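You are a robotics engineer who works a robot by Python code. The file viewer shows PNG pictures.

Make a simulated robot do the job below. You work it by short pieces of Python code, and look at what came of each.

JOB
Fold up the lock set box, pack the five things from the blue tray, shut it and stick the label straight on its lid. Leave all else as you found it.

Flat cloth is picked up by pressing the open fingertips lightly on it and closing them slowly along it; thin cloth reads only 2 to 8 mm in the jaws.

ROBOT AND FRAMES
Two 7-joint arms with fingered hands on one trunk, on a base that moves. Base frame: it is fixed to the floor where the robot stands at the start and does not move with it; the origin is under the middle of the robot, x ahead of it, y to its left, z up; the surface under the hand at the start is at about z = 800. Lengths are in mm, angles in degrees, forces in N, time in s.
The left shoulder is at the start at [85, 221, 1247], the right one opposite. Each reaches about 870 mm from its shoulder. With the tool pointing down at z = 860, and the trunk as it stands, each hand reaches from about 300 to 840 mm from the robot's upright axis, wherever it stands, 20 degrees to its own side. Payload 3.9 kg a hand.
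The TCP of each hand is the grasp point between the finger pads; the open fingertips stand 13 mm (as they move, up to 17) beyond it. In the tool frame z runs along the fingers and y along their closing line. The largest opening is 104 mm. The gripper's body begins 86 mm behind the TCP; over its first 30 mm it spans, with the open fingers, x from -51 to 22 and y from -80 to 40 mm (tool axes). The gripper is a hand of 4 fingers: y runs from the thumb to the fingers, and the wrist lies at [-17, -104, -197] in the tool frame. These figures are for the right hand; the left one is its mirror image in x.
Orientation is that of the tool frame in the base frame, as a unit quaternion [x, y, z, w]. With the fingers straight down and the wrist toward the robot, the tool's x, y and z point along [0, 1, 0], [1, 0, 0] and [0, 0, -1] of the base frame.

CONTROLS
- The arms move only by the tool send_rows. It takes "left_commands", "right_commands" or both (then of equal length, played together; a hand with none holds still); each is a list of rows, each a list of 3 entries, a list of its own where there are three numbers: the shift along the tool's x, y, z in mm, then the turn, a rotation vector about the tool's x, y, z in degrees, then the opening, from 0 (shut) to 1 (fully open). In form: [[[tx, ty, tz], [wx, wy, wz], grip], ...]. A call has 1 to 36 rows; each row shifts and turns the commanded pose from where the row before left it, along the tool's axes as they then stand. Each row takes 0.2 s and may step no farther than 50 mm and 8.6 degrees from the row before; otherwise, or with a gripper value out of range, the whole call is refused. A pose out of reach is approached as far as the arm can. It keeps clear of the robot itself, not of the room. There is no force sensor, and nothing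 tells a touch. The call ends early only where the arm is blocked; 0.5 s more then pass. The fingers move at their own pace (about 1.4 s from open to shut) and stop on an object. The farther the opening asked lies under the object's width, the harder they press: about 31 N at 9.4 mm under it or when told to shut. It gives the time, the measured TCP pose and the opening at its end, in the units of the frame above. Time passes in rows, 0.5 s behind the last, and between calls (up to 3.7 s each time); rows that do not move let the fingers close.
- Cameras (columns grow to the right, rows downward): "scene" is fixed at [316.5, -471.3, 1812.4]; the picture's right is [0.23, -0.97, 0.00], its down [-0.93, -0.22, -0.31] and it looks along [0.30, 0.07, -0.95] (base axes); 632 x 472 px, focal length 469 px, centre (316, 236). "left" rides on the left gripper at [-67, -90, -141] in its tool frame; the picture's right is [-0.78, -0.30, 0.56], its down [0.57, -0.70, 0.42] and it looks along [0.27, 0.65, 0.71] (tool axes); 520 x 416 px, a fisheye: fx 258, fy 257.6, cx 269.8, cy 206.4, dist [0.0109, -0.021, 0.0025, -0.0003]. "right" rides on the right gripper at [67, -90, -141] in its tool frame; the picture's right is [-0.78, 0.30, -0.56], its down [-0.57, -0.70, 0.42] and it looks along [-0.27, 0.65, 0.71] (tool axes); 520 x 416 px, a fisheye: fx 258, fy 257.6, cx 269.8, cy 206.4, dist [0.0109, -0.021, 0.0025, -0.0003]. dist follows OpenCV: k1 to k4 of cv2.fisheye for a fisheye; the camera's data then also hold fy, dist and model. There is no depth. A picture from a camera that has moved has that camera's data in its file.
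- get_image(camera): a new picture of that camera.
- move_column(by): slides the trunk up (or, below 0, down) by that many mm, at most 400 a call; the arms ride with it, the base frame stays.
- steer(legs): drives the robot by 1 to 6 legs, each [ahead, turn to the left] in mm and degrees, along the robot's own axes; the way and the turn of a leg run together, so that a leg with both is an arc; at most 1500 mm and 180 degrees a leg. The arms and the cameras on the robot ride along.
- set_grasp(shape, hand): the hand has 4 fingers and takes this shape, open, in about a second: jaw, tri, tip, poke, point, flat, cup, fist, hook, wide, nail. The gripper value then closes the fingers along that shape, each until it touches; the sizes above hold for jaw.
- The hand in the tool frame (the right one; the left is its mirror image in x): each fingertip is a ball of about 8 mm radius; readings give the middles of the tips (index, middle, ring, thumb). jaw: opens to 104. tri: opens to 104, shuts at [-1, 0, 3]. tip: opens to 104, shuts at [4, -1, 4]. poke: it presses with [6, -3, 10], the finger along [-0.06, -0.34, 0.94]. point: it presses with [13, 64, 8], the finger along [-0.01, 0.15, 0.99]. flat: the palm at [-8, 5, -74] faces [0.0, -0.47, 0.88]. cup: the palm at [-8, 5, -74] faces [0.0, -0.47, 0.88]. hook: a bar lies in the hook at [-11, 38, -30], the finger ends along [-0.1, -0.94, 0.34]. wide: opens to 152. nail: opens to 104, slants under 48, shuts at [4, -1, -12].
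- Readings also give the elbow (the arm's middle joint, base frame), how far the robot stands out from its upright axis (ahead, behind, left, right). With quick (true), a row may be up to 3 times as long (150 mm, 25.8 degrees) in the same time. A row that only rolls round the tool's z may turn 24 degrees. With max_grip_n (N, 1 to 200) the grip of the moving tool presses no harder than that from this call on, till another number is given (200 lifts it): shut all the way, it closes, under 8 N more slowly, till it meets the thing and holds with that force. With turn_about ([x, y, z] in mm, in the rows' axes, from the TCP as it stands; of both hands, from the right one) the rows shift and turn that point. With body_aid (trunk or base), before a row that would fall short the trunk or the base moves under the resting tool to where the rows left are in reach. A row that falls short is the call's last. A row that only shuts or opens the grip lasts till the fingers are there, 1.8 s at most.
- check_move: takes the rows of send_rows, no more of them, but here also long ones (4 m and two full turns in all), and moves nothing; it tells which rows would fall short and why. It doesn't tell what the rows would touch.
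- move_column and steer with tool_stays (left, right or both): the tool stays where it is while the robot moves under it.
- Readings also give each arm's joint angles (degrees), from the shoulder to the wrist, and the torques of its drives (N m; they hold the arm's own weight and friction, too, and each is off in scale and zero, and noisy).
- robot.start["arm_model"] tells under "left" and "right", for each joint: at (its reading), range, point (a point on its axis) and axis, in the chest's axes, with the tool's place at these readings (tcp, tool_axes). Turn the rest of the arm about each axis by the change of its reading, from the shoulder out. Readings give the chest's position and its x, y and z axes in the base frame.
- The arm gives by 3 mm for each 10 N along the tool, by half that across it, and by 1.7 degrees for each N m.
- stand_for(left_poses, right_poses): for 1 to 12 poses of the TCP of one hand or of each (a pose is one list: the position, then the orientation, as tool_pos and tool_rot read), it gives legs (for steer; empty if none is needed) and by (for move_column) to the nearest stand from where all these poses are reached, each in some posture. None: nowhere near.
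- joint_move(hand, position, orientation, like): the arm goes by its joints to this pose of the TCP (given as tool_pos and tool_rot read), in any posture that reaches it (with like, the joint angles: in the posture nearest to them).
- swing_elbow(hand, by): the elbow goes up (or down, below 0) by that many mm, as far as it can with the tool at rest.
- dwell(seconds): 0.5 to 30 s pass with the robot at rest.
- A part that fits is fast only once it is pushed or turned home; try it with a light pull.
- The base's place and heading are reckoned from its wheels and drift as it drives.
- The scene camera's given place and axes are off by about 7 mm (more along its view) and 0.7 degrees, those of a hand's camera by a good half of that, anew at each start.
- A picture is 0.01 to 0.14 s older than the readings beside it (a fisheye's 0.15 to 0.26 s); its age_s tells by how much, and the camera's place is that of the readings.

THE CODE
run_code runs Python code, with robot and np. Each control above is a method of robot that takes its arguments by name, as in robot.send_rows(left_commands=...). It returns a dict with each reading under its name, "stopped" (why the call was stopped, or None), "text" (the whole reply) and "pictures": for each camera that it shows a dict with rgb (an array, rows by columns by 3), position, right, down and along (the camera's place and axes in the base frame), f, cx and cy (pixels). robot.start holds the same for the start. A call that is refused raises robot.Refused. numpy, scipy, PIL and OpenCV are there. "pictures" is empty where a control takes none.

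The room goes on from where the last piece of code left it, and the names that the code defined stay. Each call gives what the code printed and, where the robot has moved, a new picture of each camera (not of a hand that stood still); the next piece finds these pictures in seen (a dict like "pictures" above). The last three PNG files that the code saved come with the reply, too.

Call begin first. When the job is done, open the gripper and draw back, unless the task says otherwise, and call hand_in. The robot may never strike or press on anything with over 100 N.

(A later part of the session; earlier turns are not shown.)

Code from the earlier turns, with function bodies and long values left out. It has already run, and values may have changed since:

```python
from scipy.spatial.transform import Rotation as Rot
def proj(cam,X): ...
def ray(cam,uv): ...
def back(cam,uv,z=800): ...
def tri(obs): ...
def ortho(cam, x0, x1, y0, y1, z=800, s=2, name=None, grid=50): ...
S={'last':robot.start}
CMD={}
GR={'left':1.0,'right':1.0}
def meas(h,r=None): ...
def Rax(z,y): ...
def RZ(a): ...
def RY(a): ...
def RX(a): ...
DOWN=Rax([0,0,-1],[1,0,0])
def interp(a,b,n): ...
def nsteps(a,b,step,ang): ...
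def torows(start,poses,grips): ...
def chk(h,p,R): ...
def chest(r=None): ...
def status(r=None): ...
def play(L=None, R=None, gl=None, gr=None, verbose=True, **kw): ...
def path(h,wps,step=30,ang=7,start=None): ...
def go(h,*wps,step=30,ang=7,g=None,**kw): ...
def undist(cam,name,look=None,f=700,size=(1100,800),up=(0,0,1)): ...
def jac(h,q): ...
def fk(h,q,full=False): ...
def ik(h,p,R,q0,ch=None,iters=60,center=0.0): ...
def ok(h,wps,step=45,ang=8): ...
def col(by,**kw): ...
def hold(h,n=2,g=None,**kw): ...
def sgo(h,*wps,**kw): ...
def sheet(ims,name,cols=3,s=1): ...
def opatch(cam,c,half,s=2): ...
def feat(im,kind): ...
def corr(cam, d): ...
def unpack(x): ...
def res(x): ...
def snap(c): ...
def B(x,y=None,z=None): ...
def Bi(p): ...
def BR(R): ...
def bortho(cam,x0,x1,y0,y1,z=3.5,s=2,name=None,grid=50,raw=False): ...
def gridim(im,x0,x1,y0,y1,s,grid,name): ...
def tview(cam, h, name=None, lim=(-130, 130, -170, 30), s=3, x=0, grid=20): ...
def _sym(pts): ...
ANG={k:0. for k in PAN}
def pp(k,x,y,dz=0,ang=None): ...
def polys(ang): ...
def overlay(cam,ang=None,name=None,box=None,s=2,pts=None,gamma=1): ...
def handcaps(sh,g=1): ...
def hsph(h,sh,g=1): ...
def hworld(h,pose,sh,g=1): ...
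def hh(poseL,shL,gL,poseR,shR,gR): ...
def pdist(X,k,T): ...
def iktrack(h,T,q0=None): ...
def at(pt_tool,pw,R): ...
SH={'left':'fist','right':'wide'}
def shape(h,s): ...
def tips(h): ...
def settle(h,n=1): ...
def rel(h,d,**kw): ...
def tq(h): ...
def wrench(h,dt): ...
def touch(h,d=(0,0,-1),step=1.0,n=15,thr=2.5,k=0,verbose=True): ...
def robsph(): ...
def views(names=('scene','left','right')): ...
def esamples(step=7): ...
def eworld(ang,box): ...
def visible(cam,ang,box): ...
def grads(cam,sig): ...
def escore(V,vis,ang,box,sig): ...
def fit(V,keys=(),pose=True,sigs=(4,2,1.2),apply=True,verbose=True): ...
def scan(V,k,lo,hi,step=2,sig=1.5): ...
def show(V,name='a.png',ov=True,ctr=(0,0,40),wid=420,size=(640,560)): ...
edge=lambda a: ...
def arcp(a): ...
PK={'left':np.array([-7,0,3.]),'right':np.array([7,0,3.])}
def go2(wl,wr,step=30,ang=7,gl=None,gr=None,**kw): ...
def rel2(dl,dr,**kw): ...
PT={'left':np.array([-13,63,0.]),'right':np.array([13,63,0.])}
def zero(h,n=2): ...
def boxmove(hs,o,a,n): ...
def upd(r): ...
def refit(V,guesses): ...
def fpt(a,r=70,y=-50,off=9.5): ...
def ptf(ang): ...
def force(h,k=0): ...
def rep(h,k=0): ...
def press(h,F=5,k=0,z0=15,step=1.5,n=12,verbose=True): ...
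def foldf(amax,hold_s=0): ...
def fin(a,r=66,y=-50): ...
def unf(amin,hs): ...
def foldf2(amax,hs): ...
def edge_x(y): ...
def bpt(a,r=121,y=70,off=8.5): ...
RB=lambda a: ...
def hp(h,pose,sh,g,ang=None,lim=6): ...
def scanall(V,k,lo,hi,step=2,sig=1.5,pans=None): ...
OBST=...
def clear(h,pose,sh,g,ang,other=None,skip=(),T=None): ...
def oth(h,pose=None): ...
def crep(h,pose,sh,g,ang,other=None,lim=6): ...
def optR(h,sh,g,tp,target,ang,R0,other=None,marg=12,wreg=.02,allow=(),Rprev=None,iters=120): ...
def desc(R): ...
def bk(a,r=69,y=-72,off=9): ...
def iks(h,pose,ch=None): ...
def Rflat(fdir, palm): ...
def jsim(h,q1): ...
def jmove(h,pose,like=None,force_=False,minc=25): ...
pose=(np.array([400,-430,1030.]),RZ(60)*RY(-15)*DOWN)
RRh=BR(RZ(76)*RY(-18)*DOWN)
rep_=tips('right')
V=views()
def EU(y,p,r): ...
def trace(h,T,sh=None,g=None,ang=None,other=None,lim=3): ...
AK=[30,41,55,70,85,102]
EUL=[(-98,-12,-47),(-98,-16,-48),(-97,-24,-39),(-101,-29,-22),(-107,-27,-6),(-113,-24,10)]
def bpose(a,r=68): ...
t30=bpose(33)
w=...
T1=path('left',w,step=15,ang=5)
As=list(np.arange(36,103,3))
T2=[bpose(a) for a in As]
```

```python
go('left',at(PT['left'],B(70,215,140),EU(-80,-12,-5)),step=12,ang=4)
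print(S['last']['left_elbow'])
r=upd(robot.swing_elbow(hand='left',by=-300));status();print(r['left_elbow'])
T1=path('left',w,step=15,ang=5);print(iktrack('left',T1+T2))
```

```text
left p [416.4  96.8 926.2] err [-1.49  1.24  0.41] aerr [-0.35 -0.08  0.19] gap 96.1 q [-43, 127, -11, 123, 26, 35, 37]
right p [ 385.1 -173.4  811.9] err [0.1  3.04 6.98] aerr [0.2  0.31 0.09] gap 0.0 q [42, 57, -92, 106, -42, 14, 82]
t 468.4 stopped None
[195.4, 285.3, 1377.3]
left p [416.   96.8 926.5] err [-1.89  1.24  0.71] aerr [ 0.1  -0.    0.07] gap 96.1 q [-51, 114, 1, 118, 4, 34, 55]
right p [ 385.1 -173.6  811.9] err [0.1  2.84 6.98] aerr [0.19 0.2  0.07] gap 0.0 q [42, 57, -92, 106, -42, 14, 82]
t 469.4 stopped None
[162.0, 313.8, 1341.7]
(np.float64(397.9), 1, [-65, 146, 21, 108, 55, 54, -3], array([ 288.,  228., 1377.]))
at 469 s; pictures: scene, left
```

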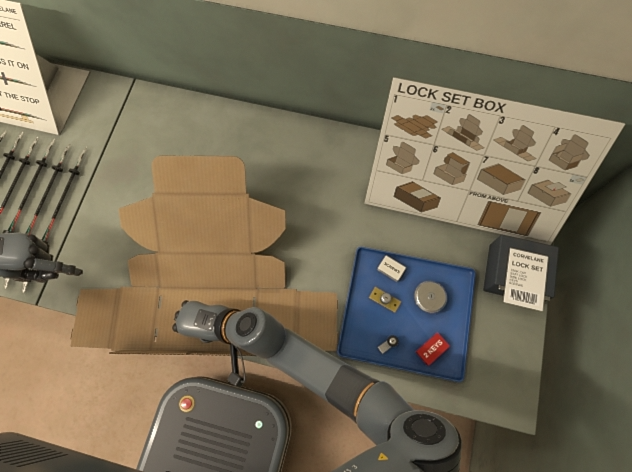

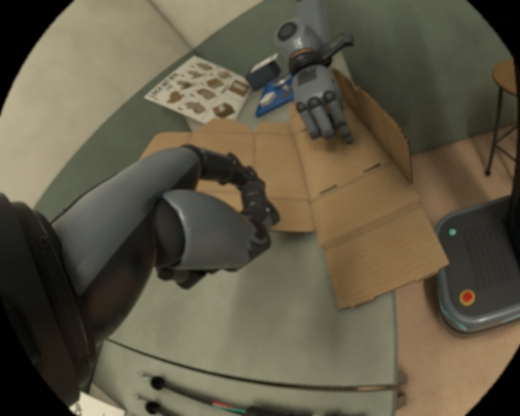

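```python
pose=at(PT['left'],B(100,225,150),EU(-85,-15,-15));print(iks('left',pose))
r=jmove('left',pose,[30,70,-60,100,-10,40,60])
if r:
    T1=path('left',w[1:],step=15,ang=5);res_=iktrack('left',T1+T2);print(res_,trace('left',T1))
    if res_[0]<2:
        play(L=T1);print(tips('left')[0])
        V=views();fit(V,['b','lid']);show(V,'b.png',ctr=(100,60,40),size=(520,460),wid=500)
```

```text
[(49, [-1, 82, -27, 94, -41, 66, 92], [149.0, 327.0, 1194.0]), (47, [15, 93, -53, 97, -25, 59, 81], [173.0, 330.0, 1250.0]), (46, [23, 95, -62, 98, -21, 57, 79], [180.0, 329.0, 1261.0]), (43, [50, 98, -95, 101, -13, 55, 72], [197.0, 323.0, 1290.0]), (43, [52, 98, -97, 101, -12, 55, 71], [199.0, 322.0, 1292.0]), (43, [49, 98, -94, 101, -13, 55, 72], [197.0, 323.0, 1290.0]), (22, [4, 90, -22, 108, 142, -60, -73], [161.0, 331.0, 1238.0]), (21, [6, 91, -26, 108, 143, -59, -74], [165.0, 331.0, 1245.0])]
jmove [25.0, 96.0, -66.0, 99.0, -20.0, 57.0, 78.0] {}
left p [451.6 112.5 930.6] err [1.09 1.43 0.16] aerr [-0.18  0.06  0.03] gap 96.1 q [26, 97, -66, 100, -19, 57, 78]
right p [ 385.3 -173.   812.8] err [0.3  3.44 7.88] aerr [0.19 0.2  0.07] gap 0.0 q [44, 58, -93, 107, -42, 13, 83]
t 472.4 stopped None
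(np.float64(0.1), 3, [34, 73, -77, 97, -22, 44, 49], array([ 247.,  298., 1166.])) {}
left p [517.6 -25.  808.7] err [-2.21  0.7   0.78] aerr [-0.13 -0.28 -0.19] gap 96.1 q [55, 23, -129, 12, 11, 103, 84]
right p [ 385.3 -173.5  812.9] err [0.3  2.94 7.98] aerr [0.19 0.2  0.07] gap 0.0 q [44, 58, -93, 107, -42, 13, 83]
t 476.4 stopped None
[126.25  81.12  32.94]
fit [ 407.95 -192.85  800.  ] 12.5 {'b': 40.1, 'lid': 1.0} score 0.54
at 476 s; pictures: scene, left, b.png
```

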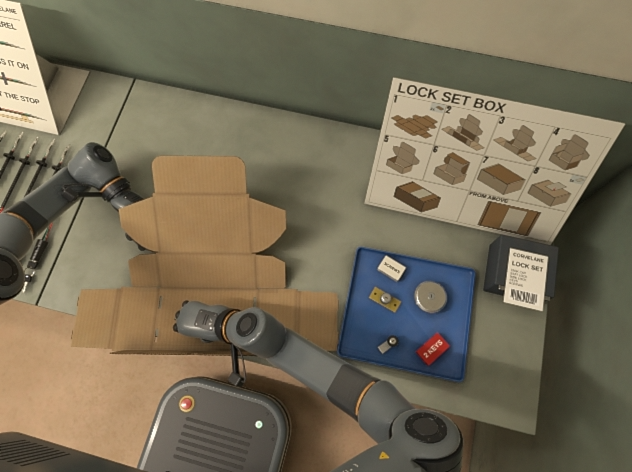

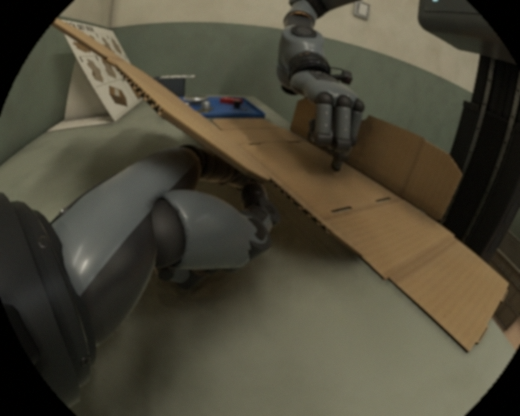

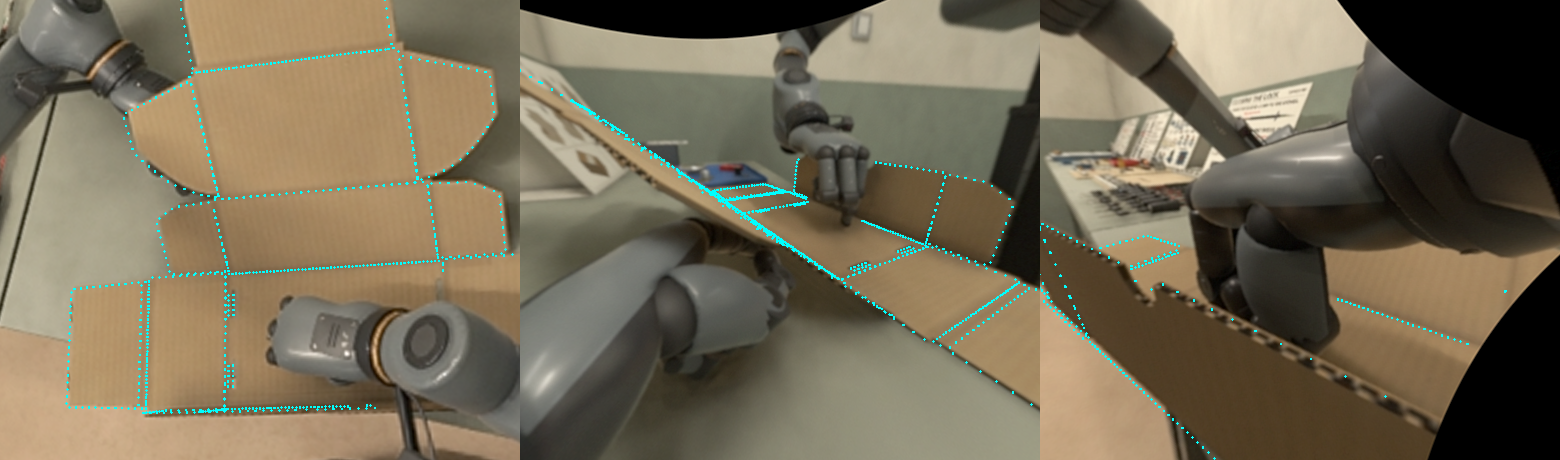

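```python
play(L=[bpose(a) for a in np.arange(36,73,2.5)],verbose=False);rep('right')
ANG['b']=70;V=views();fit(V,['b','lid','pitch']);show(V,'a.png',ctr=(60,30,80),size=(520,460),wid=500)
if abs(ANG['b']-70)<12 and ANG['pitch']<4:
    ANG['pitch']=0
    play(L=[bpose(a) for a in np.arange(74,105,2.5)],verbose=False);rep('right')
    ANG['b']=100;V=views();fit(V,['b','lid']);show(V,'b.png',ctr=(40,30,80),size=(520,460),wid=500)
```

```text
r [-18.85  20.99   4.92] e [0.82 3.24 7.88] tip [-26.16  18.04  11.25] [6.2, -8.2, -1.0] F [-1.95  2.75 18.67]
fit [ 408.05 -192.85  800.  ] 12.46 {'b': 70.0, 'lid': 1.8, 'pitch': -0.2} score 0.55
r [-18.97  21.     4.92] e [0.57 3.5  7.78] tip [-26.76  16.66  10.4 ] [6.0, -10.0, -0.8] F [-1.89  2.98 18.22]
fit [ 409.1 -194.8  800. ] 12.76 {'b': 101.5, 'lid': 1.5} score 0.62
at 483 s; pictures: scene, left, a.png, b.png
```

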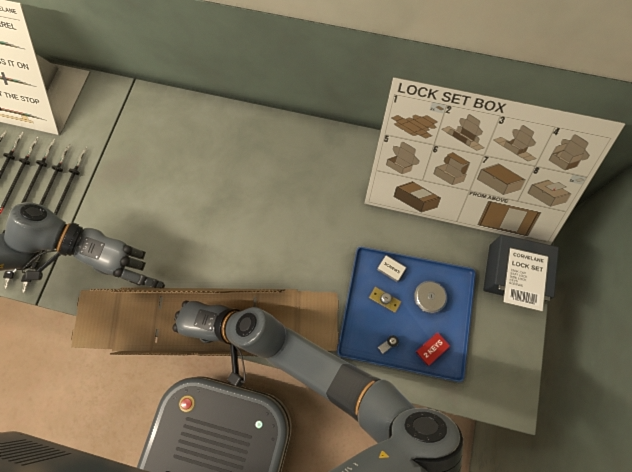

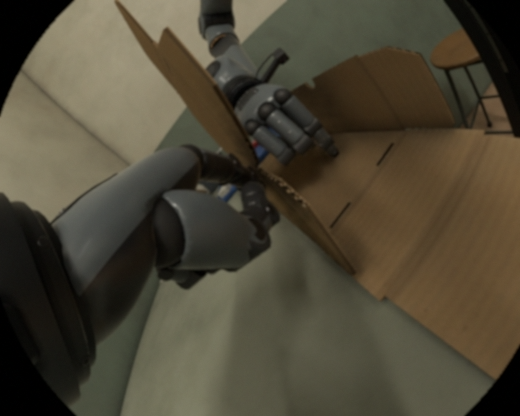

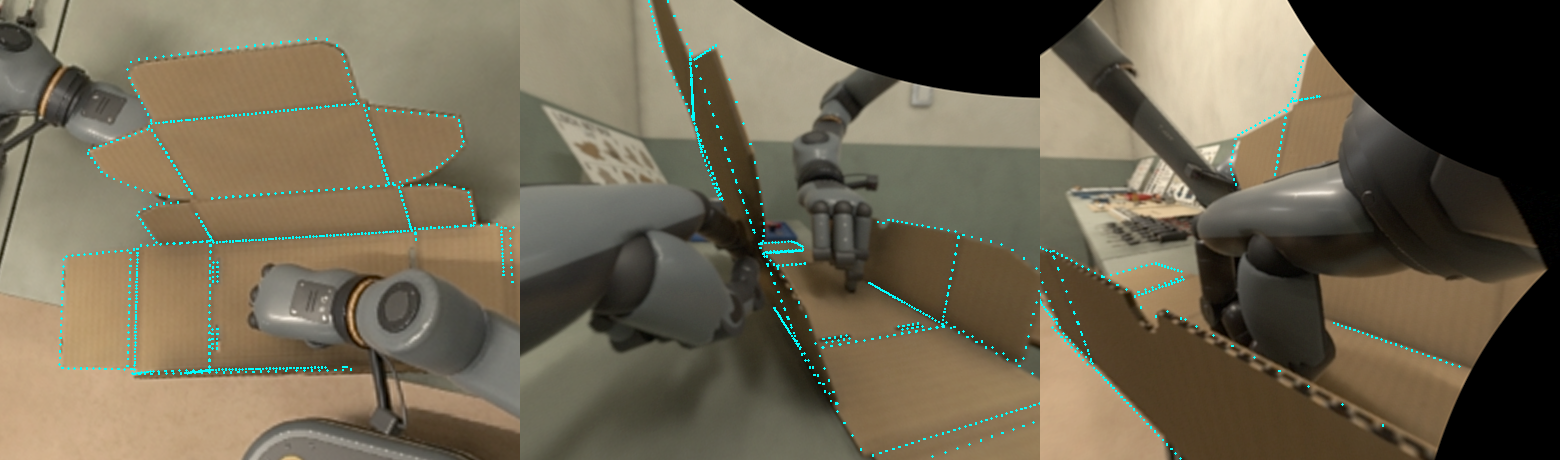

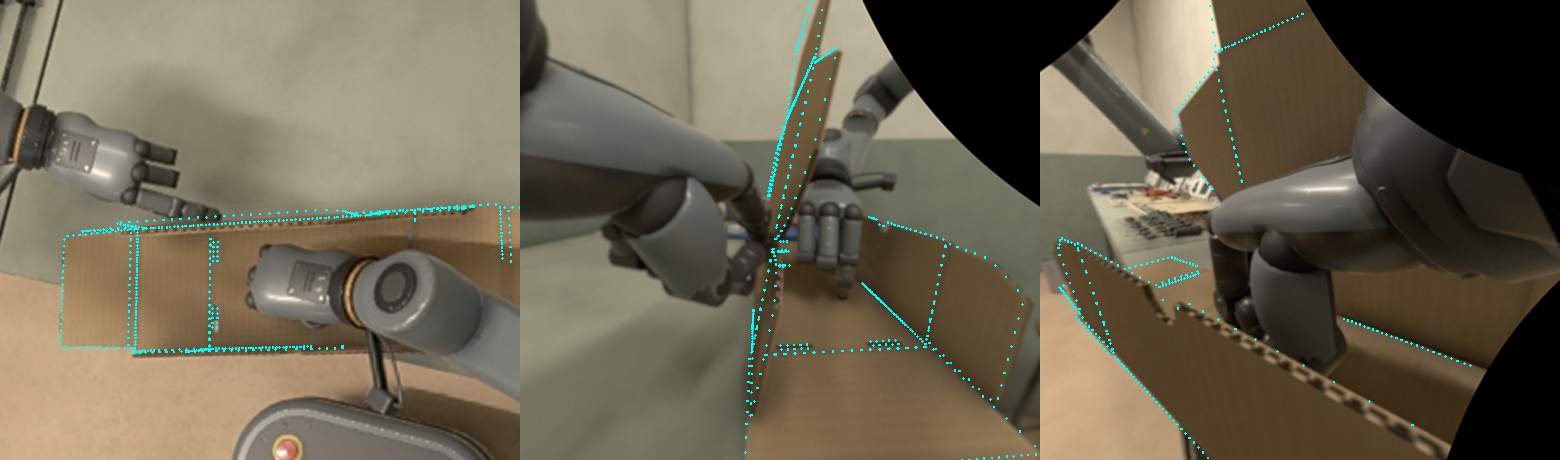

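```python
rel('right',[0,2,2],verbose=False)
upd(robot.dwell(seconds=30))
play(L=[bpose(a) for a in np.arange(100,68,-4)],verbose=False);rep('right')
V=views();ANG['lid']=0;scanall(V,'b',66,100,pans=['b','lid','tuck','wl','wr','ebr','ebl']);fit(V,['b','lid','f']);show(V,'b.png',ctr=(40,30,80),size=(520,460),wid=500)
```

```text
r [-19.45  25.23   6.92] e [0.35 0.01 5.98] tip [-27.5   17.45  10.58] [6.0, -10.0, -0.8] F [-1.98  1.43 12.65]
scan b [(0.47, 76), (0.43, 78), (0.4, 74), (0.35, 100)]
fit [ 409.2 -195.6  800. ] 12.86 {'b': 75.0, 'lid': 2.6, 'f': 82.8} score 0.52
at 515 s; pictures: scene, left, b.png
```

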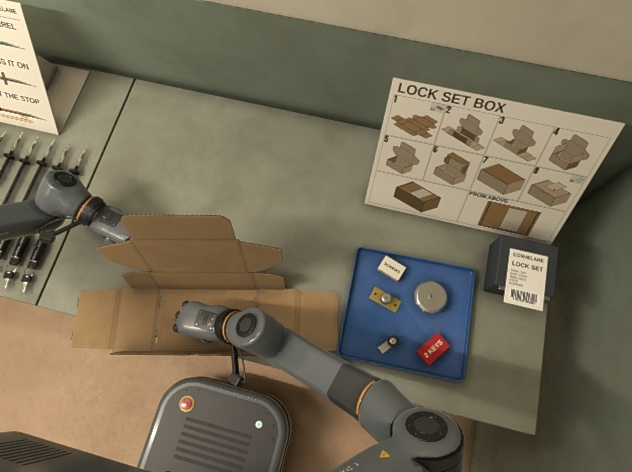

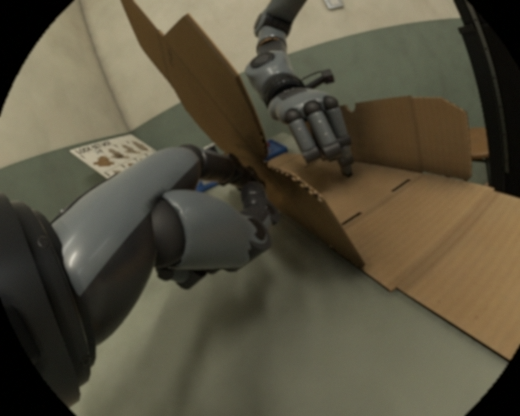

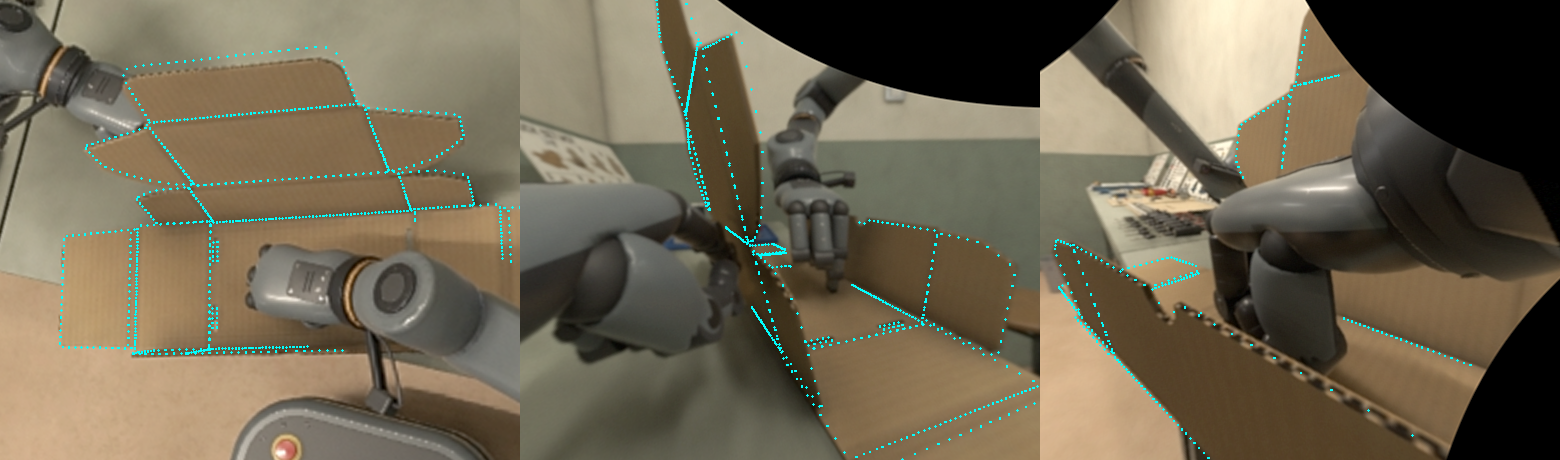

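```python
ANG.update(tuck=0,lid=1.5)
for x in (-27,-35,-40):
    for yaw,roll in ((76,0),(80,-8),(82,-14),(88,-14)):
        t=at(PK['right'],B(x,17,7),EU(yaw,-15,roll))
        print(x,yaw,roll,[s_ for s_ in hp('right',t,'poke',1,dict(ANG,b=116),lim=6) if 'base' not in s_ and 'table' not in s_])
AK.append(118);EUL.append((-113,-22,20))
print(crep('left',bpose(118),'point',1,dict(ANG,b=116),oth('left')))
```

```text
-27 76 0 ['wrist-lid:-10', 'flange-lid:-15', 'palm-lid:-10', 'ring-lid:-2', 'wrist-tuck:-4', 'flange-tuck:3', 'wrist-wr:-33', 'flange-wr:-18']
-27 80 -8 ['wrist-lid:-5', 'flange-lid:-4', 'palm-lid:-2', 'ring-lid:6', 'wrist-tuck:-1', 'flange-tuck:5', 'wrist-wr:-17', 'flange-wr:-5']
-27 82 -14 ['thumb-f:-0', 'wrist-lid:5', 'palm-lid:5', 'wrist-wr:-1']
-27 88 -14 ['thumb-f:5', 'wrist-lid:-3', 'flange-lid:-3', 'palm-lid:5', 'wrist-tuck:0', 'wrist-wr:-16', 'flange-wr:-4']
-35 76 0 ['wrist-lid:-6', 'flange-lid:-8', 'palm-lid:-3', 'ring-lid:5', 'wrist-tuck:-2', 'flange-tuck:5', 'wrist-wr:-25', 'flange-wr:-11']
-35 80 -8 ['thumb-f:0', 'wrist-lid:0', 'flange-lid:3', 'palm-lid:5', 'wrist-tuck:3', 'wrist-wr:-9', 'flange-wr:2']
-35 82 -14 ['thumb-f:-8']
-35 88 -14 ['thumb-f:-2', 'wrist-lid:2', 'flange-lid:4', 'wrist-tuck:5', 'wrist-wr:-8', 'flange-wr:3']
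-40 76 0 ['thumb-f:1', 'wrist-lid:-4', 'flange-lid:-4', 'palm-lid:2', 'wrist-tuck:0', 'wrist-wr:-20', 'flange-wr:-7']
-40 80 -8 ['thumb-f:-5', 'wrist-lid:4', 'wrist-wr:-4']
-40 82 -14 ['palm-f:3', 'index-f:4', 'thumb-f:-12']
-40 88 -14 ['palm-f:2', 'index-f:3', 'thumb-f:-7', 'wrist-lid:5', 'wrist-wr:-4']
['index-b:-3', 'index-lid:0', 'thumb-ebl:3', 'index-wl:3']
at 515 s; pictures: none, as the robot has not moved
```

```python
an=dict(ANG,b=116)
best=[]
for x in(-30,-36):
  for e in ((70,-28,-5),(60,-15,0),(78,-25,-10),(45,0,10)):
    R,c=optR('right','poke',1,PK['right'],B(x,17,10),an,EU(*e),None,marg=7,wreg=.003,allow=[('index','base'),('index','table')]);t=at(PK['right'],B(x,17,7),R)
    print(x,round(c),desc(R),[s_ for s_ in crep('right',t,'poke',1,an,lim=5) if 'index' not in s_])
```

```text
-30 311 [ 26.  -8. -35.] ['palm-f:-8', 'thumb-f:-9']
-30 301 [ 60. -17.   1.] ['thumb-f:-5', 'palm-lid:-4', 'ring-lid:3']
-30 209 [ 79. -19. -12.] ['thumb-f:-4']
-30 279 [ 12. -20.   3.] ['palm-f:1', 'thumb-f:-9']
-36 278 [ 70. -18.  -4.] ['thumb-f:-6', 'palm-lid:4']
-36 341 [ 64. -19.   1.] ['thumb-f:-8', 'palm-lid:1']
-36 297 [ 33. -17. -18.] ['palm-f:-3', 'thumb-f:-9']
-36 517 [ 51. -15.  12.] ['thumb-f:-10', 'palm-b:2', 'palm-lid:-4', 'ring-lid:3']
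at 515 s; pictures: none, as the robot has not moved
```

```python
tipc=CMD['right'][0]+CMD['right'][1].apply(PK['right'])
t=at(PK['right'],tipc,EU(79,-19,-11));go('right',t,ang=2.5,verbose=False);rep('right')
play(L=[bpose(a) for a in np.arange(76,117,2.5)],verbose=False);rep('right')
ANG['b']=113;V=views();fit(V,['b','lid']);show(V,'a.png',ctr=(40,30,80),size=(520,460),wid=500)
upd(robot.dwell(seconds=30))
play(L=[bpose(a) for a in np.arange(112,75,-4)],verbose=False);rep('right')
V=views();ANG['lid']=0;scanall(V,'b',70,100,pans=['b','lid','tuck','wl','wr','ebr','ebl']);fit(V,['b','lid','f']);show(V,'b.png',ctr=(40,30,80),size=(520,460),wid=500)
```

```text
r [-19.9   26.28   8.12] e [-0.2   0.26  6.98] tip [-28.28  18.8   11.2 ] [6.6, -9.9, -0.6] F [-5.54 -3.06 21.29]
r [-19.9   26.28   8.12] e [0.08 0.6  6.78] tip [-27.48  19.49  12.77] [5.9, -8.9, -2.0] F [-6.87 -3.29 20.89]
fit [ 408.6 -193.3  800. ] 12.44 {'b': 112.0, 'lid': 2.2} score 0.55
r [-20.    23.76   8.12] e [0.29 0.15 6.78] tip [-27.33  16.13  12.46] [5.9, -9.3, -1.8] F [-6.15 -3.12 20.6 ]
scan b [(0.46, 90), (0.35, 88), (0.33, 92), (0.32, 100)]
fit [ 408.9  -195.95  800.  ] 12.94 {'b': 90.3, 'lid': -0.7, 'f': 83.1} score 0.51
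at 553 s; pictures: scene, right, left, a.png, b.png
```

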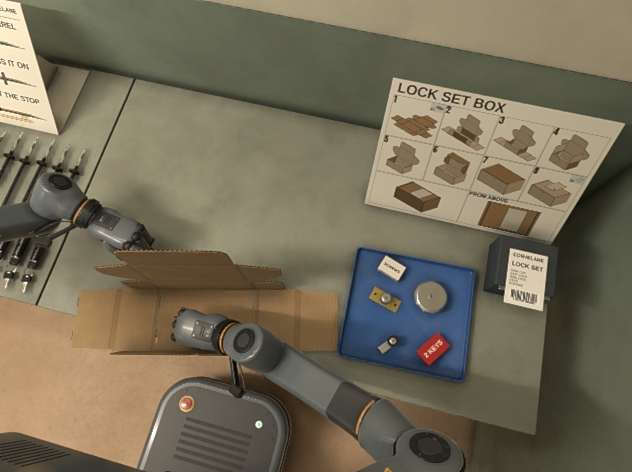

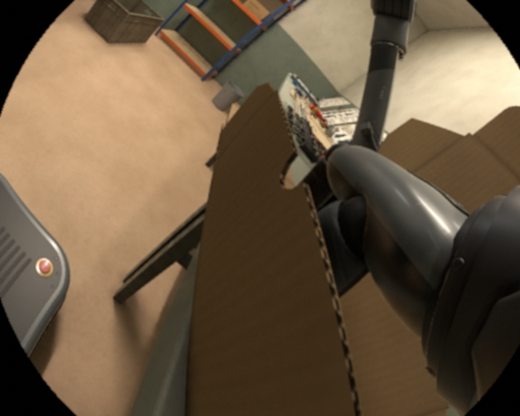

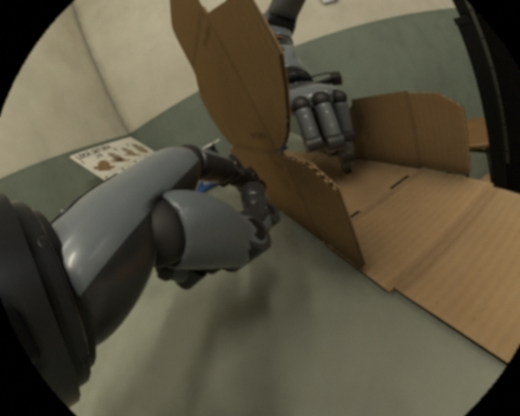

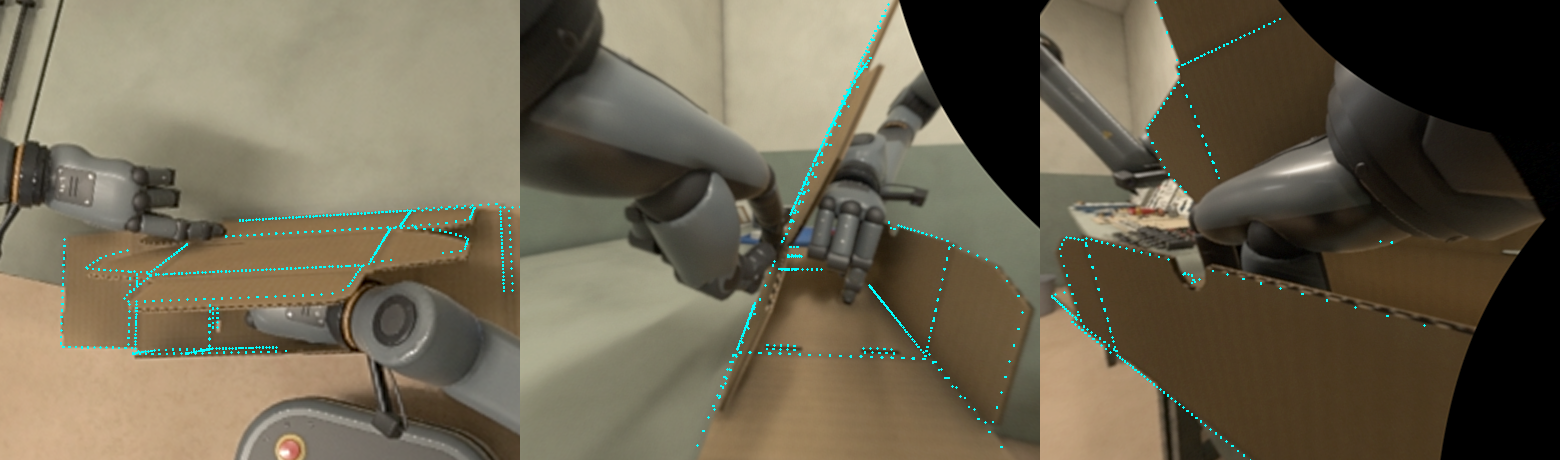

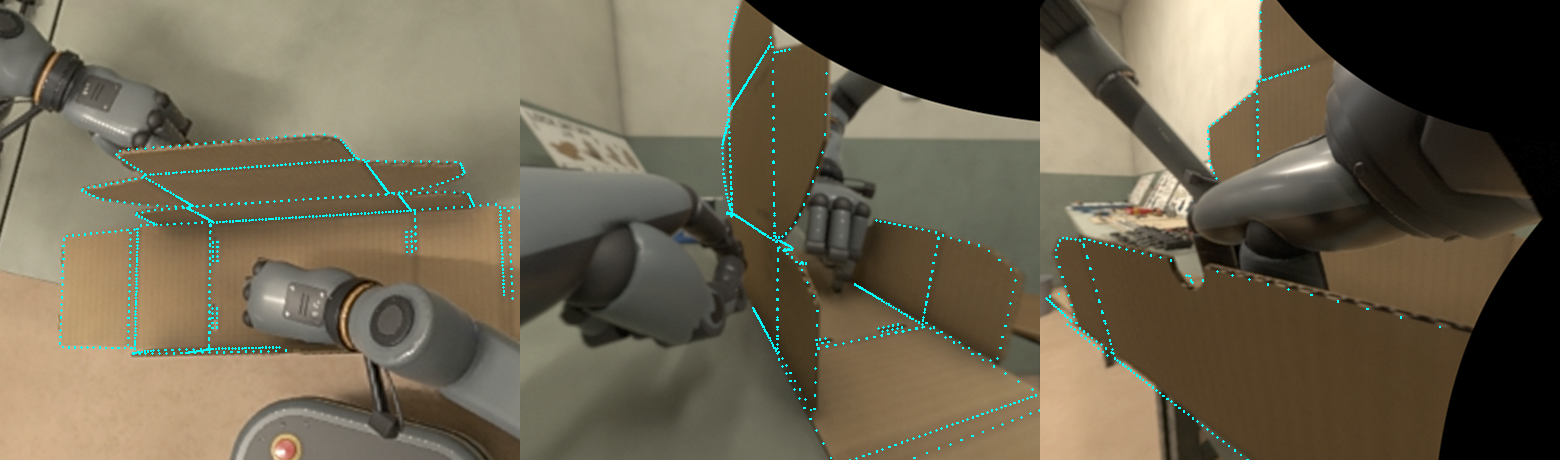

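```python
ANG.update(lid=0)
def ept(k,e,r=47,hh_=32,off=9):
    sx=-1 if k[1]=='f' else 1;sy=1 if k[2]=='l' else -1
    return pp(k,sx*(66.7+hh_),sy*(104.5+r),-off,dict(ANG,**{k:e}))
def epose(k,e):
    h='left' if k[2]=='l' else 'right';sy=1 if k[2]=='l' else -1
    yaw=np.interp(e,[0,50,120],[112,95,95] if k[1]=='b' else [62,75,75])
    return at(PT[h],B(ept(k,e)),EU(-sy*yaw,-22,0))
Es=list(np.arange(-10,120,6))+[119]
w=[at(PT['left'],B(100,150,60),EU(-112,-22,0)),epose('ebl',-10)]
T1=path('left',w,step=15,ang=5);T2=[epose('ebl',e) for e in Es]
print(trace('left',T1),trace('left',T2,ang=[dict(ANG,ebl=max(e,0)) for e in Es]),iktrack('left',T1+T2))
T3=[epose('efl',e) for e in Es]
print(trace('left',T3,ang=[dict(ANG,ebl=90,efl=max(e,0)) for e in Es]),iktrack('left',T1+T2+path('left',[T3[0]],start=T2[-1])+T3))
print(hp('right',CMD['right'],'poke',1,dict(ANG,ebl=119,efl=119),lim=10))
```

```text
{} {'index-ebl': (0, 22), 'palm-wl': (2, 22)} (np.float64(0.0), 37, [21, 76, -75, 107, -19, 28, 52], array([ 202.,  310., 1163.]))
{'index-efl': (-1, 3)} (np.float64(0.0), 9, [-20, 72, -46, 123, -26, 8, 51], array([  74.,  310., 1138.]))
['index-base:-7', 'thumb-f:0', 'index-table:-3']
at 553 s; pictures: none, as the robot has not moved
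```

```python
def epose(k,e):
    h='left' if k[2]=='l' else 'right';sy=1 if k[2]=='l' else -1
    yaw=np.interp(e,[0,50,120],[112,95,85] if k[1]=='b' else [62,75,78])
    return at(PT[h],B(ept(k,e)),EU(-sy*yaw,-24,0))
T2=[epose('ebl',e) for e in Es];print(trace('left',T2,ang=[dict(ANG,ebl=max(e,0)) for e in Es]))
play(L=T1,verbose=False);play(L=T2,verbose=False);print(tips('left')[0],ept('ebl',119));rep('right')
V=views();scanall(V,'ebl',90,130,pans=['ebl']);fit(V,['b','ebl','f']);show(V,'a.png',ctr=(30,80,40),size=(520,460),wid=400)
upd(robot.dwell(seconds=30))
play(L=[epose('ebl',e) for e in np.arange(112,55,-8)],verbose=False)
V=views();scanall(V,'ebl',60,120,pans=['ebl']);fit(V,['b','ebl','f']);show(V,'b.png',ctr=(30,80,40),size=(520,460),wid=400)
```

```text
{'index-ebl': (0, 22)}
[20.58 91.38 33.63] [21.03 89.59 33.72]
r [-19.49  26.58   8.12] e [-0.3   0.28  6.48] tip [-28.98  18.18  11.49] [7.2, -10.7, -1.8] F [-6.65 -2.6  18.91]
scan ebl [(0.48, 120), (0.48, 124), (0.48, 122), (0.47, 118)]
fit [ 405.9  -198.55  800.  ] 15.18 {'b': 88.8, 'ebl': 122.3, 'f': 83.0} score 0.55
scan ebl [(0.57, 96), (0.56, 98), (0.55, 100), (0.54, 104)]
fit [ 407.   -197.85  800.  ] 14.96 {'b': 83.5, 'ebl': 97.5, 'f': 81.5} score 0.56
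at 592 s; pictures: scene, left, a.png, b.png
```

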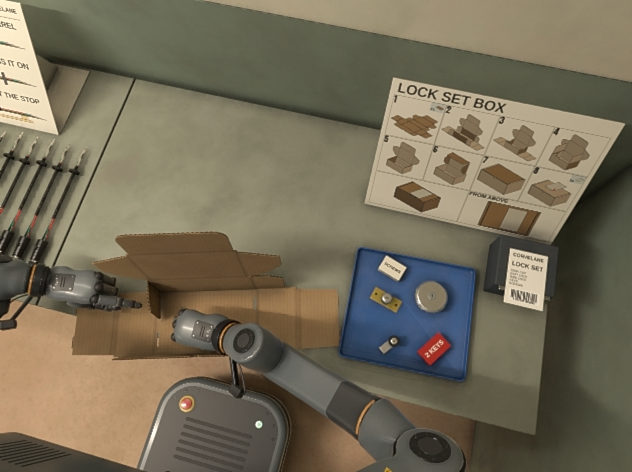

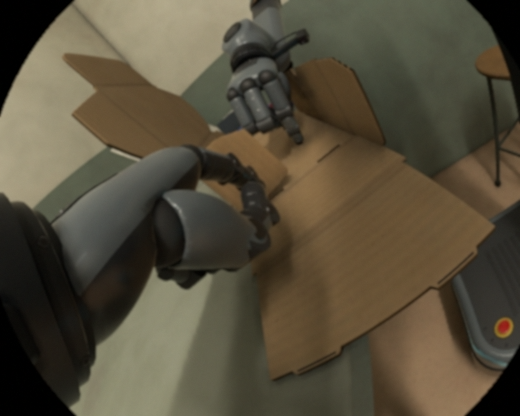

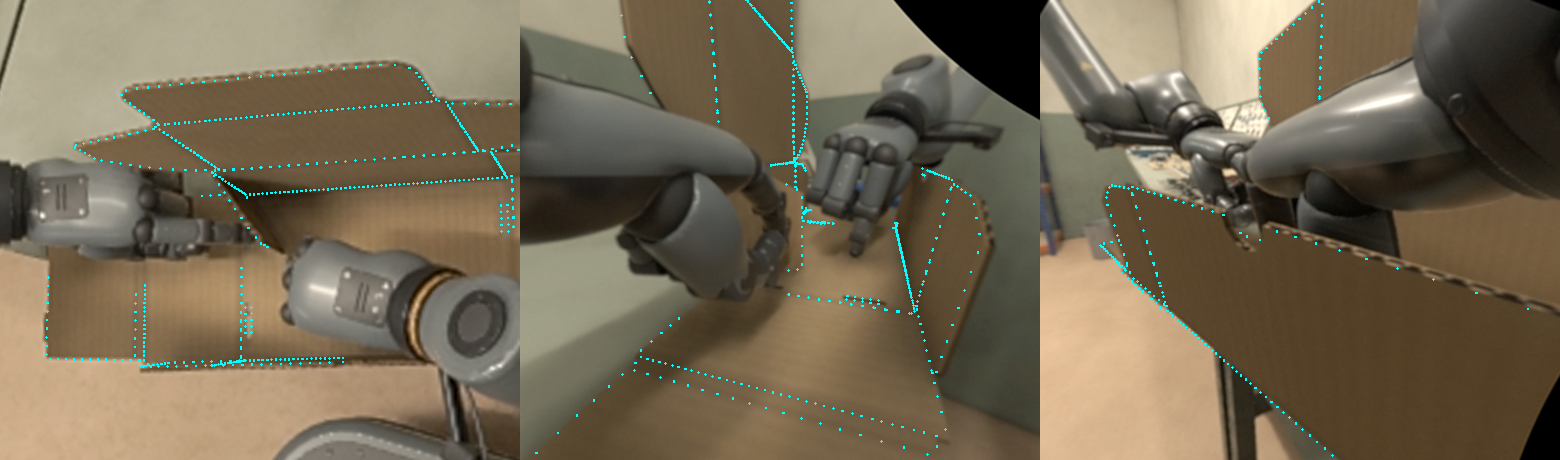

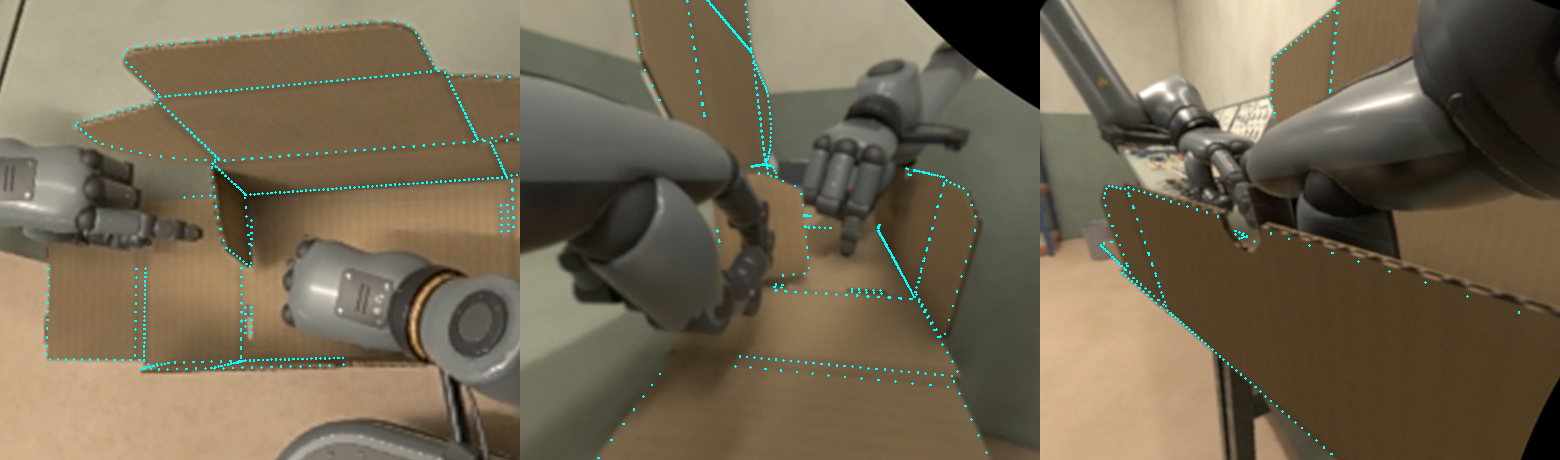

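```python
Es=list(np.arange(-10,116,6))+[116]
w=[at(PT['left'],B(20,200,45),EU(-85,-24,0)),at(PT['left'],B(-85,195,40),EU(-62,-24,0)),epose('efl',-14)]
T1=path('left',w,step=18,ang=5);T2=[epose('efl',e) for e in Es]
print(trace('left',T1),trace('left',T2,ang=[dict(ANG,efl=max(e,0)) for e in Es]),iktrack('left',T1+T2),ok('left',w))
play(L=T1,verbose=True);play(L=T2,verbose=False);print(tips('left')[0],ept('efl',116));rep('right')
V=views();scanall(V,'efl',90,130,pans=['efl']);fit(V,['b','efl','f']);
upd(robot.dwell(seconds=25))
play(L=[epose('efl',e) for e in np.arange(110,55,-8)],verbose=False);rel('left',[10,40,20],verbose=False)
V=views();scanall(V,'efl',60,120,pans=['efl']);fit(V,['b','ebl','efl','f']);show(V,'b.png',ctr=(0,80,40),size=(520,460),wid=400)
```

```text
{} {'index-efl': (-1, 2)} (np.float64(10.7), 1, [-20, 75, -42, 137, 64, -5, -36], array([  79.,  317., 1150.])) every row is in reach
left fingertips at the last pose, as now bent (base frame): [[281.0, -79.0, 830.0], [239.0, 1.0, 853.0], [250.0, 18.0, 857.0], [249.0, -53.0, 840.0]]
left p [249.7 -28.3 804.5] err [-1.2  -0.78 -0.56] aerr [-0.11 -0.13 -0.48] gap 96.2 q [-26, 87, -56, 144, 95, 25, -69]
right p [ 384.2 -174.3  814.8] err [0.25 0.11 6.68] aerr [ 0.24 -0.06  0.23] gap 0.0 q [37, 59, -88, 110, -47, 8, 74]
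t 595.9 stopped None
[-26.14  93.26  41.09] [-25.74  91.99  40.47]
r [-16.21  28.6    8.12] e [-0.84  0.54  7.08] tip [-26.56  20.81  12.04] [7.2, -10.7, -1.8] F [-4.82 -2.93 18.94]
scan efl [(0.7, 118), (0.7, 120), (0.69, 122), (0.69, 116)]
fit [ 406.45 -198.25  800.  ] 14.62 {'b': 83.8, 'efl': 121.4, 'f': 82.1} score 0.63
scan efl [(0.61, 96), (0.6, 90), (0.6, 94), (0.59, 92)]
fit [ 406.65 -198.45  800.  ] 15.06 {'b': 83.1, 'ebl': 97.5, 'efl': 92.0, 'f': 78.3} score 0.65
at 629 s; pictures: scene, left, b.png
```

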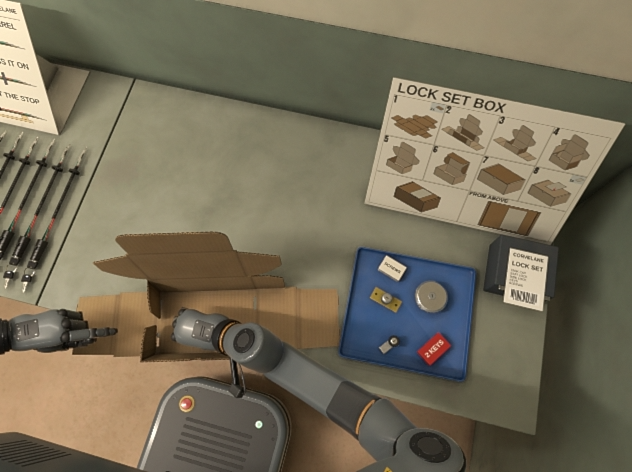

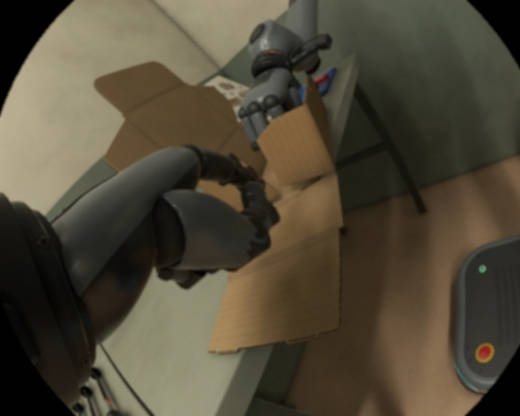

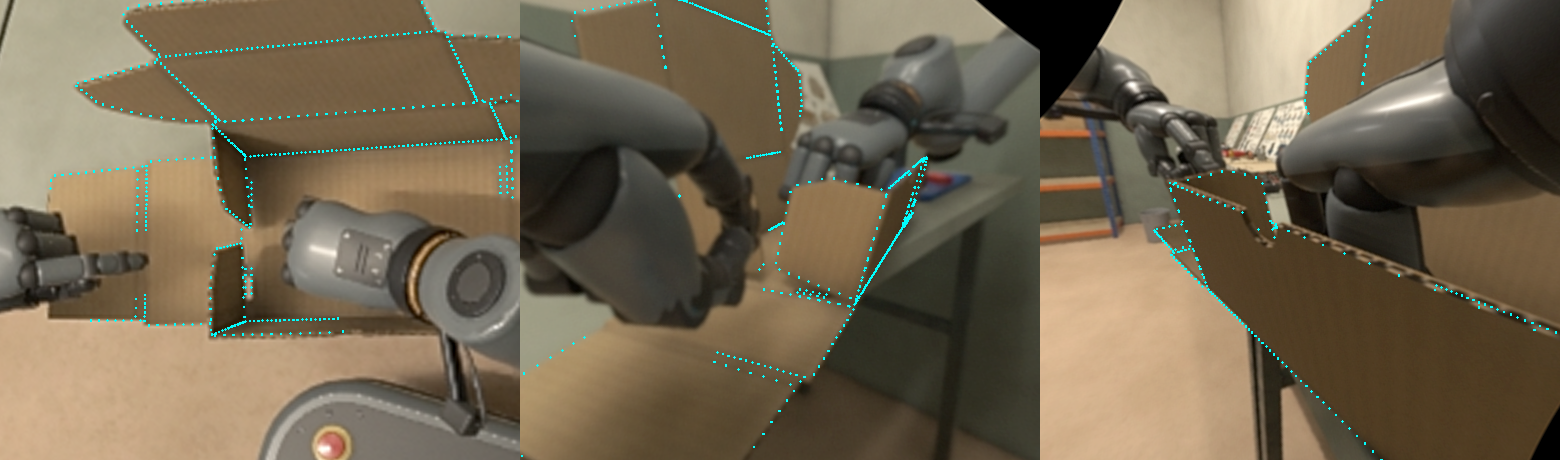

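```python
rel('right',[0,0,16],step=5,verbose=False)
go('right',at(PK['right'],B(-15,-40,24),EU(82,-16,0)),step=12,ang=4,verbose=False);print(S['last']['right_fingertips'])
press('right',12,z0=13,step=2)
V=views();fit(V,['b','ebl','efl','f'])
def spt(side,a,r=72,x=-35,off=9):
    sy=1 if side=='l' else -1
    return pp('s'+side,x,sy*(108.3+r),-off,dict(ANG,**{'s'+side:a}))
for x in(-55,-45,-35): p=B(x,180,0);print(x,edge_x(p[1])-p[0])
SK=[0,30,60,92];PLAN=[]
for a,e in zip(SK,[(-45,-50,0),(-60,-45,0),(-75,-35,0),(-80,-25,0)]):
    an=dict(ANG,sl=a);tg=B(spt('l',a,x=-40))
    R,c=optR('left','point',1,PT['left'],tg,an,EU(*e),oth('left'),wreg=.03);t=at(PT['left'],tg,R);PLAN.append(t)
    print(a,round(c),desc(R),crep('left',t,'point',1,an,oth('left')),iks('left',t)[:2])
print(S['last']['left_joint angles'])
```

```text
[[6.8, -0.2, 2.4], [-11.4, -4.2, -46.3], [-30.3, -7.5, -53.5], [5.3, -4.1, -40.7]]
r [ -8.18 -41.79   7.36] e [ 2.35 -0.08  6.34] tip [-12.5  -40.47  11.34] [6.8, -0.2, 2.4] F [ 0.52  1.62 14.6 ]
fit [ 408.8  -197.65  800.  ] 15.26 {'b': 83.6, 'ebl': 97.0, 'efl': 92.2, 'f': 75.9} score 0.63
-55 44.53697105086627
-45 34.92760004016117
-35 25.318229029456063
0 46 [-14. -87. -31.] ['index-sl:-0', 'index-pl:-0', 'index-il:2'] [(12, [-15, 19, -50, 46, 18, 103, -6], [58.0, 115.0, 966.0]), (12, [-16, 18, -48, 46, 15, 103, -5], [55.0, 111.0, 965.0])]
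30 11 [-74. -61.  13.] ['index-sl:-1', 'index-pl:0', 'index-il:1'] [(45, [-10, 65, -75, 99, 37, 69, -22], [92.0, 295.0, 1095.0]), (44, [-6, 66, -81, 100, 40, 70, -25], [108.0, 297.0, 1098.0])]
60 0 [-75. -35.  -0.] ['index-sl:-0', 'index-pl:2', 'index-il:2'] [(24, [-42, 67, -30, 120, -10, 29, 27], [-1.0, 297.0, 1150.0]), (22, [-44, 60, -25, 117, -25, 32, 39], [-25.0, 277.0, 1132.0])]
92 0 [-80. -25.   0.] ['index-efl:2', 'index-sl:-0', 'index-pl:5'] [(18, [-34, 72, -31, 126, -36, 18, 58], [34.0, 311.0, 1157.0]), (17, [-33, 75, -34, 127, -26, 15, 49], [46.0, 317.0, 1167.0])]
[-8.5, 100.0, -63.3, 137.6, 53.8, 21.9, -18.8]
at 635 s; pictures: scene, right
```

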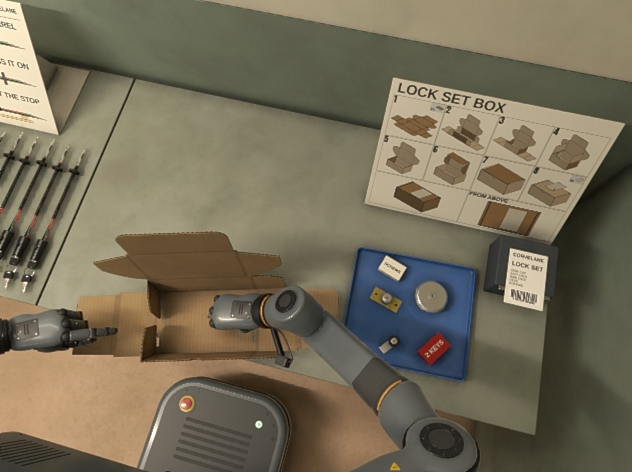

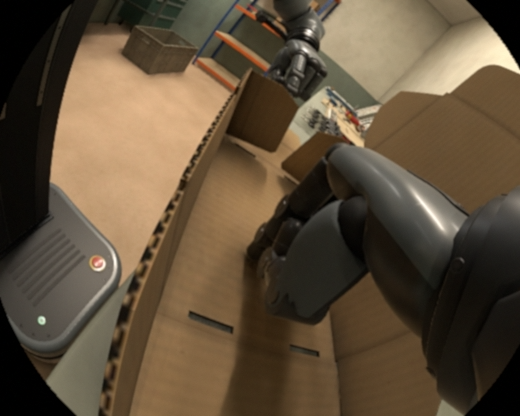

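```python
SK=[-10,0,15,30,60,93];SE=[(-15,-60,0),(-15,-60,0),(-30,-60,0),(-52,-58,6),(-75,-38,0),(-85,-26,0)];SX=[-54,-54,-50,-45,-32,-15]
def spose(side,a,r=71):
    h='left' if side=='l' else 'right';sy=1 if side=='l' else -1
    e=[np.interp(a,SK,[v[i] for v in SE]) for i in range(3)]
    return at(PT[h],B(spt(side,a,r=r,x=np.interp(a,SK,SX))),EU(e[0]*sy,e[1],e[2]*sy))
As=list(np.arange(-8,92,4))+[92]
w=[at(PT['left'],B(-70,200,70),EU(-45,-35,0)),at(PT['left'],B(-100,182,10),EU(-15,-60,0)),at(PT['left'],B(-90,180,-20),EU(-15,-60,0)),spose('l',-8)]
T1=path('left',w,step=15,ang=5);T2=[spose('l',a) for a in As]
print(trace('left',T1),trace('left',T2,ang=[dict(ANG,sl=max(a,0)) for a in As]))
q=np.array(S['last']['left_joint angles'],float)
for i,t in enumerate(T1+T2):
    q,e,pts=ik('left',*t,q,iters=14,center=.1)
    if i%5==0: print(i,q.round(),round(e,1),pts[3].round(),pts[5].round())
print(ok('left',w+[spose('l',30),spose('l',60),spose('l',92)]))
```

```text
{'index-sl': (2, 20)} {'index-sl': (-8, 2), 'index-pl': (-5, 5), 'index-il': (-2, 7)}
0 [-14. 100. -60. 140.  65.  25. -30.] 0.0 [ 120.  334. 1263.] [226. 178. 966.]
5 [-27.  92. -65. 143.  78.  49. -52.] 0.0 [  83.  334. 1233.] [108. 138. 940.]
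10 [-28.  65. -75. 124.  68.  71. -57.] 0.0 [  20.  290. 1116.] [ 37.  59. 851.]
15 [-29.  39. -74.  97.  59.  88. -52.] 0.0 [ -15.  197. 1030.] [ 14. -20. 753.]
20 [-28.  36. -68.  94.  60.  83. -49.] 0.0 [  -8.  188. 1019.] [ 56. -12. 736.]
25 [-28.  44. -68. 100.  57.  78. -46.] 0.0 [  -2.  221. 1042.] [ 64.  26. 756.]
30 [-21.  61. -71. 108.  51.  67. -38.] 0.0 [  46.  283. 1090.] [112. 112. 789.]
35 [-13.  80. -71. 122.  50.  48. -28.] 0.0 [  95.  324. 1165.] [183. 163. 866.]
40 [ -5.  90. -69. 130.  42.  30. -13.] 0.0 [ 126.  334. 1211.] [254. 168. 929.]
45 [  1.  91. -67. 133.  33.  18.   1.] 0.0 [ 140.  334. 1218.] [299. 147. 968.]
left hand would fall short: row 10 (row 10: the arm would meet the robot's body; short by 7.0 mm and 3.0 degrees; another posture of the arm reaches the last pose; with body_aid the robot looks for a place from which the rows are in reach)
left fingertips at the last pose, as now bent (base frame): [[364.0, -91.0, 873.0], [355.0, 0.0, 892.0], [371.0, 11.0, 896.0], [344.0, -55.0, 882.0]]
at 635 s; pictures: scene
```

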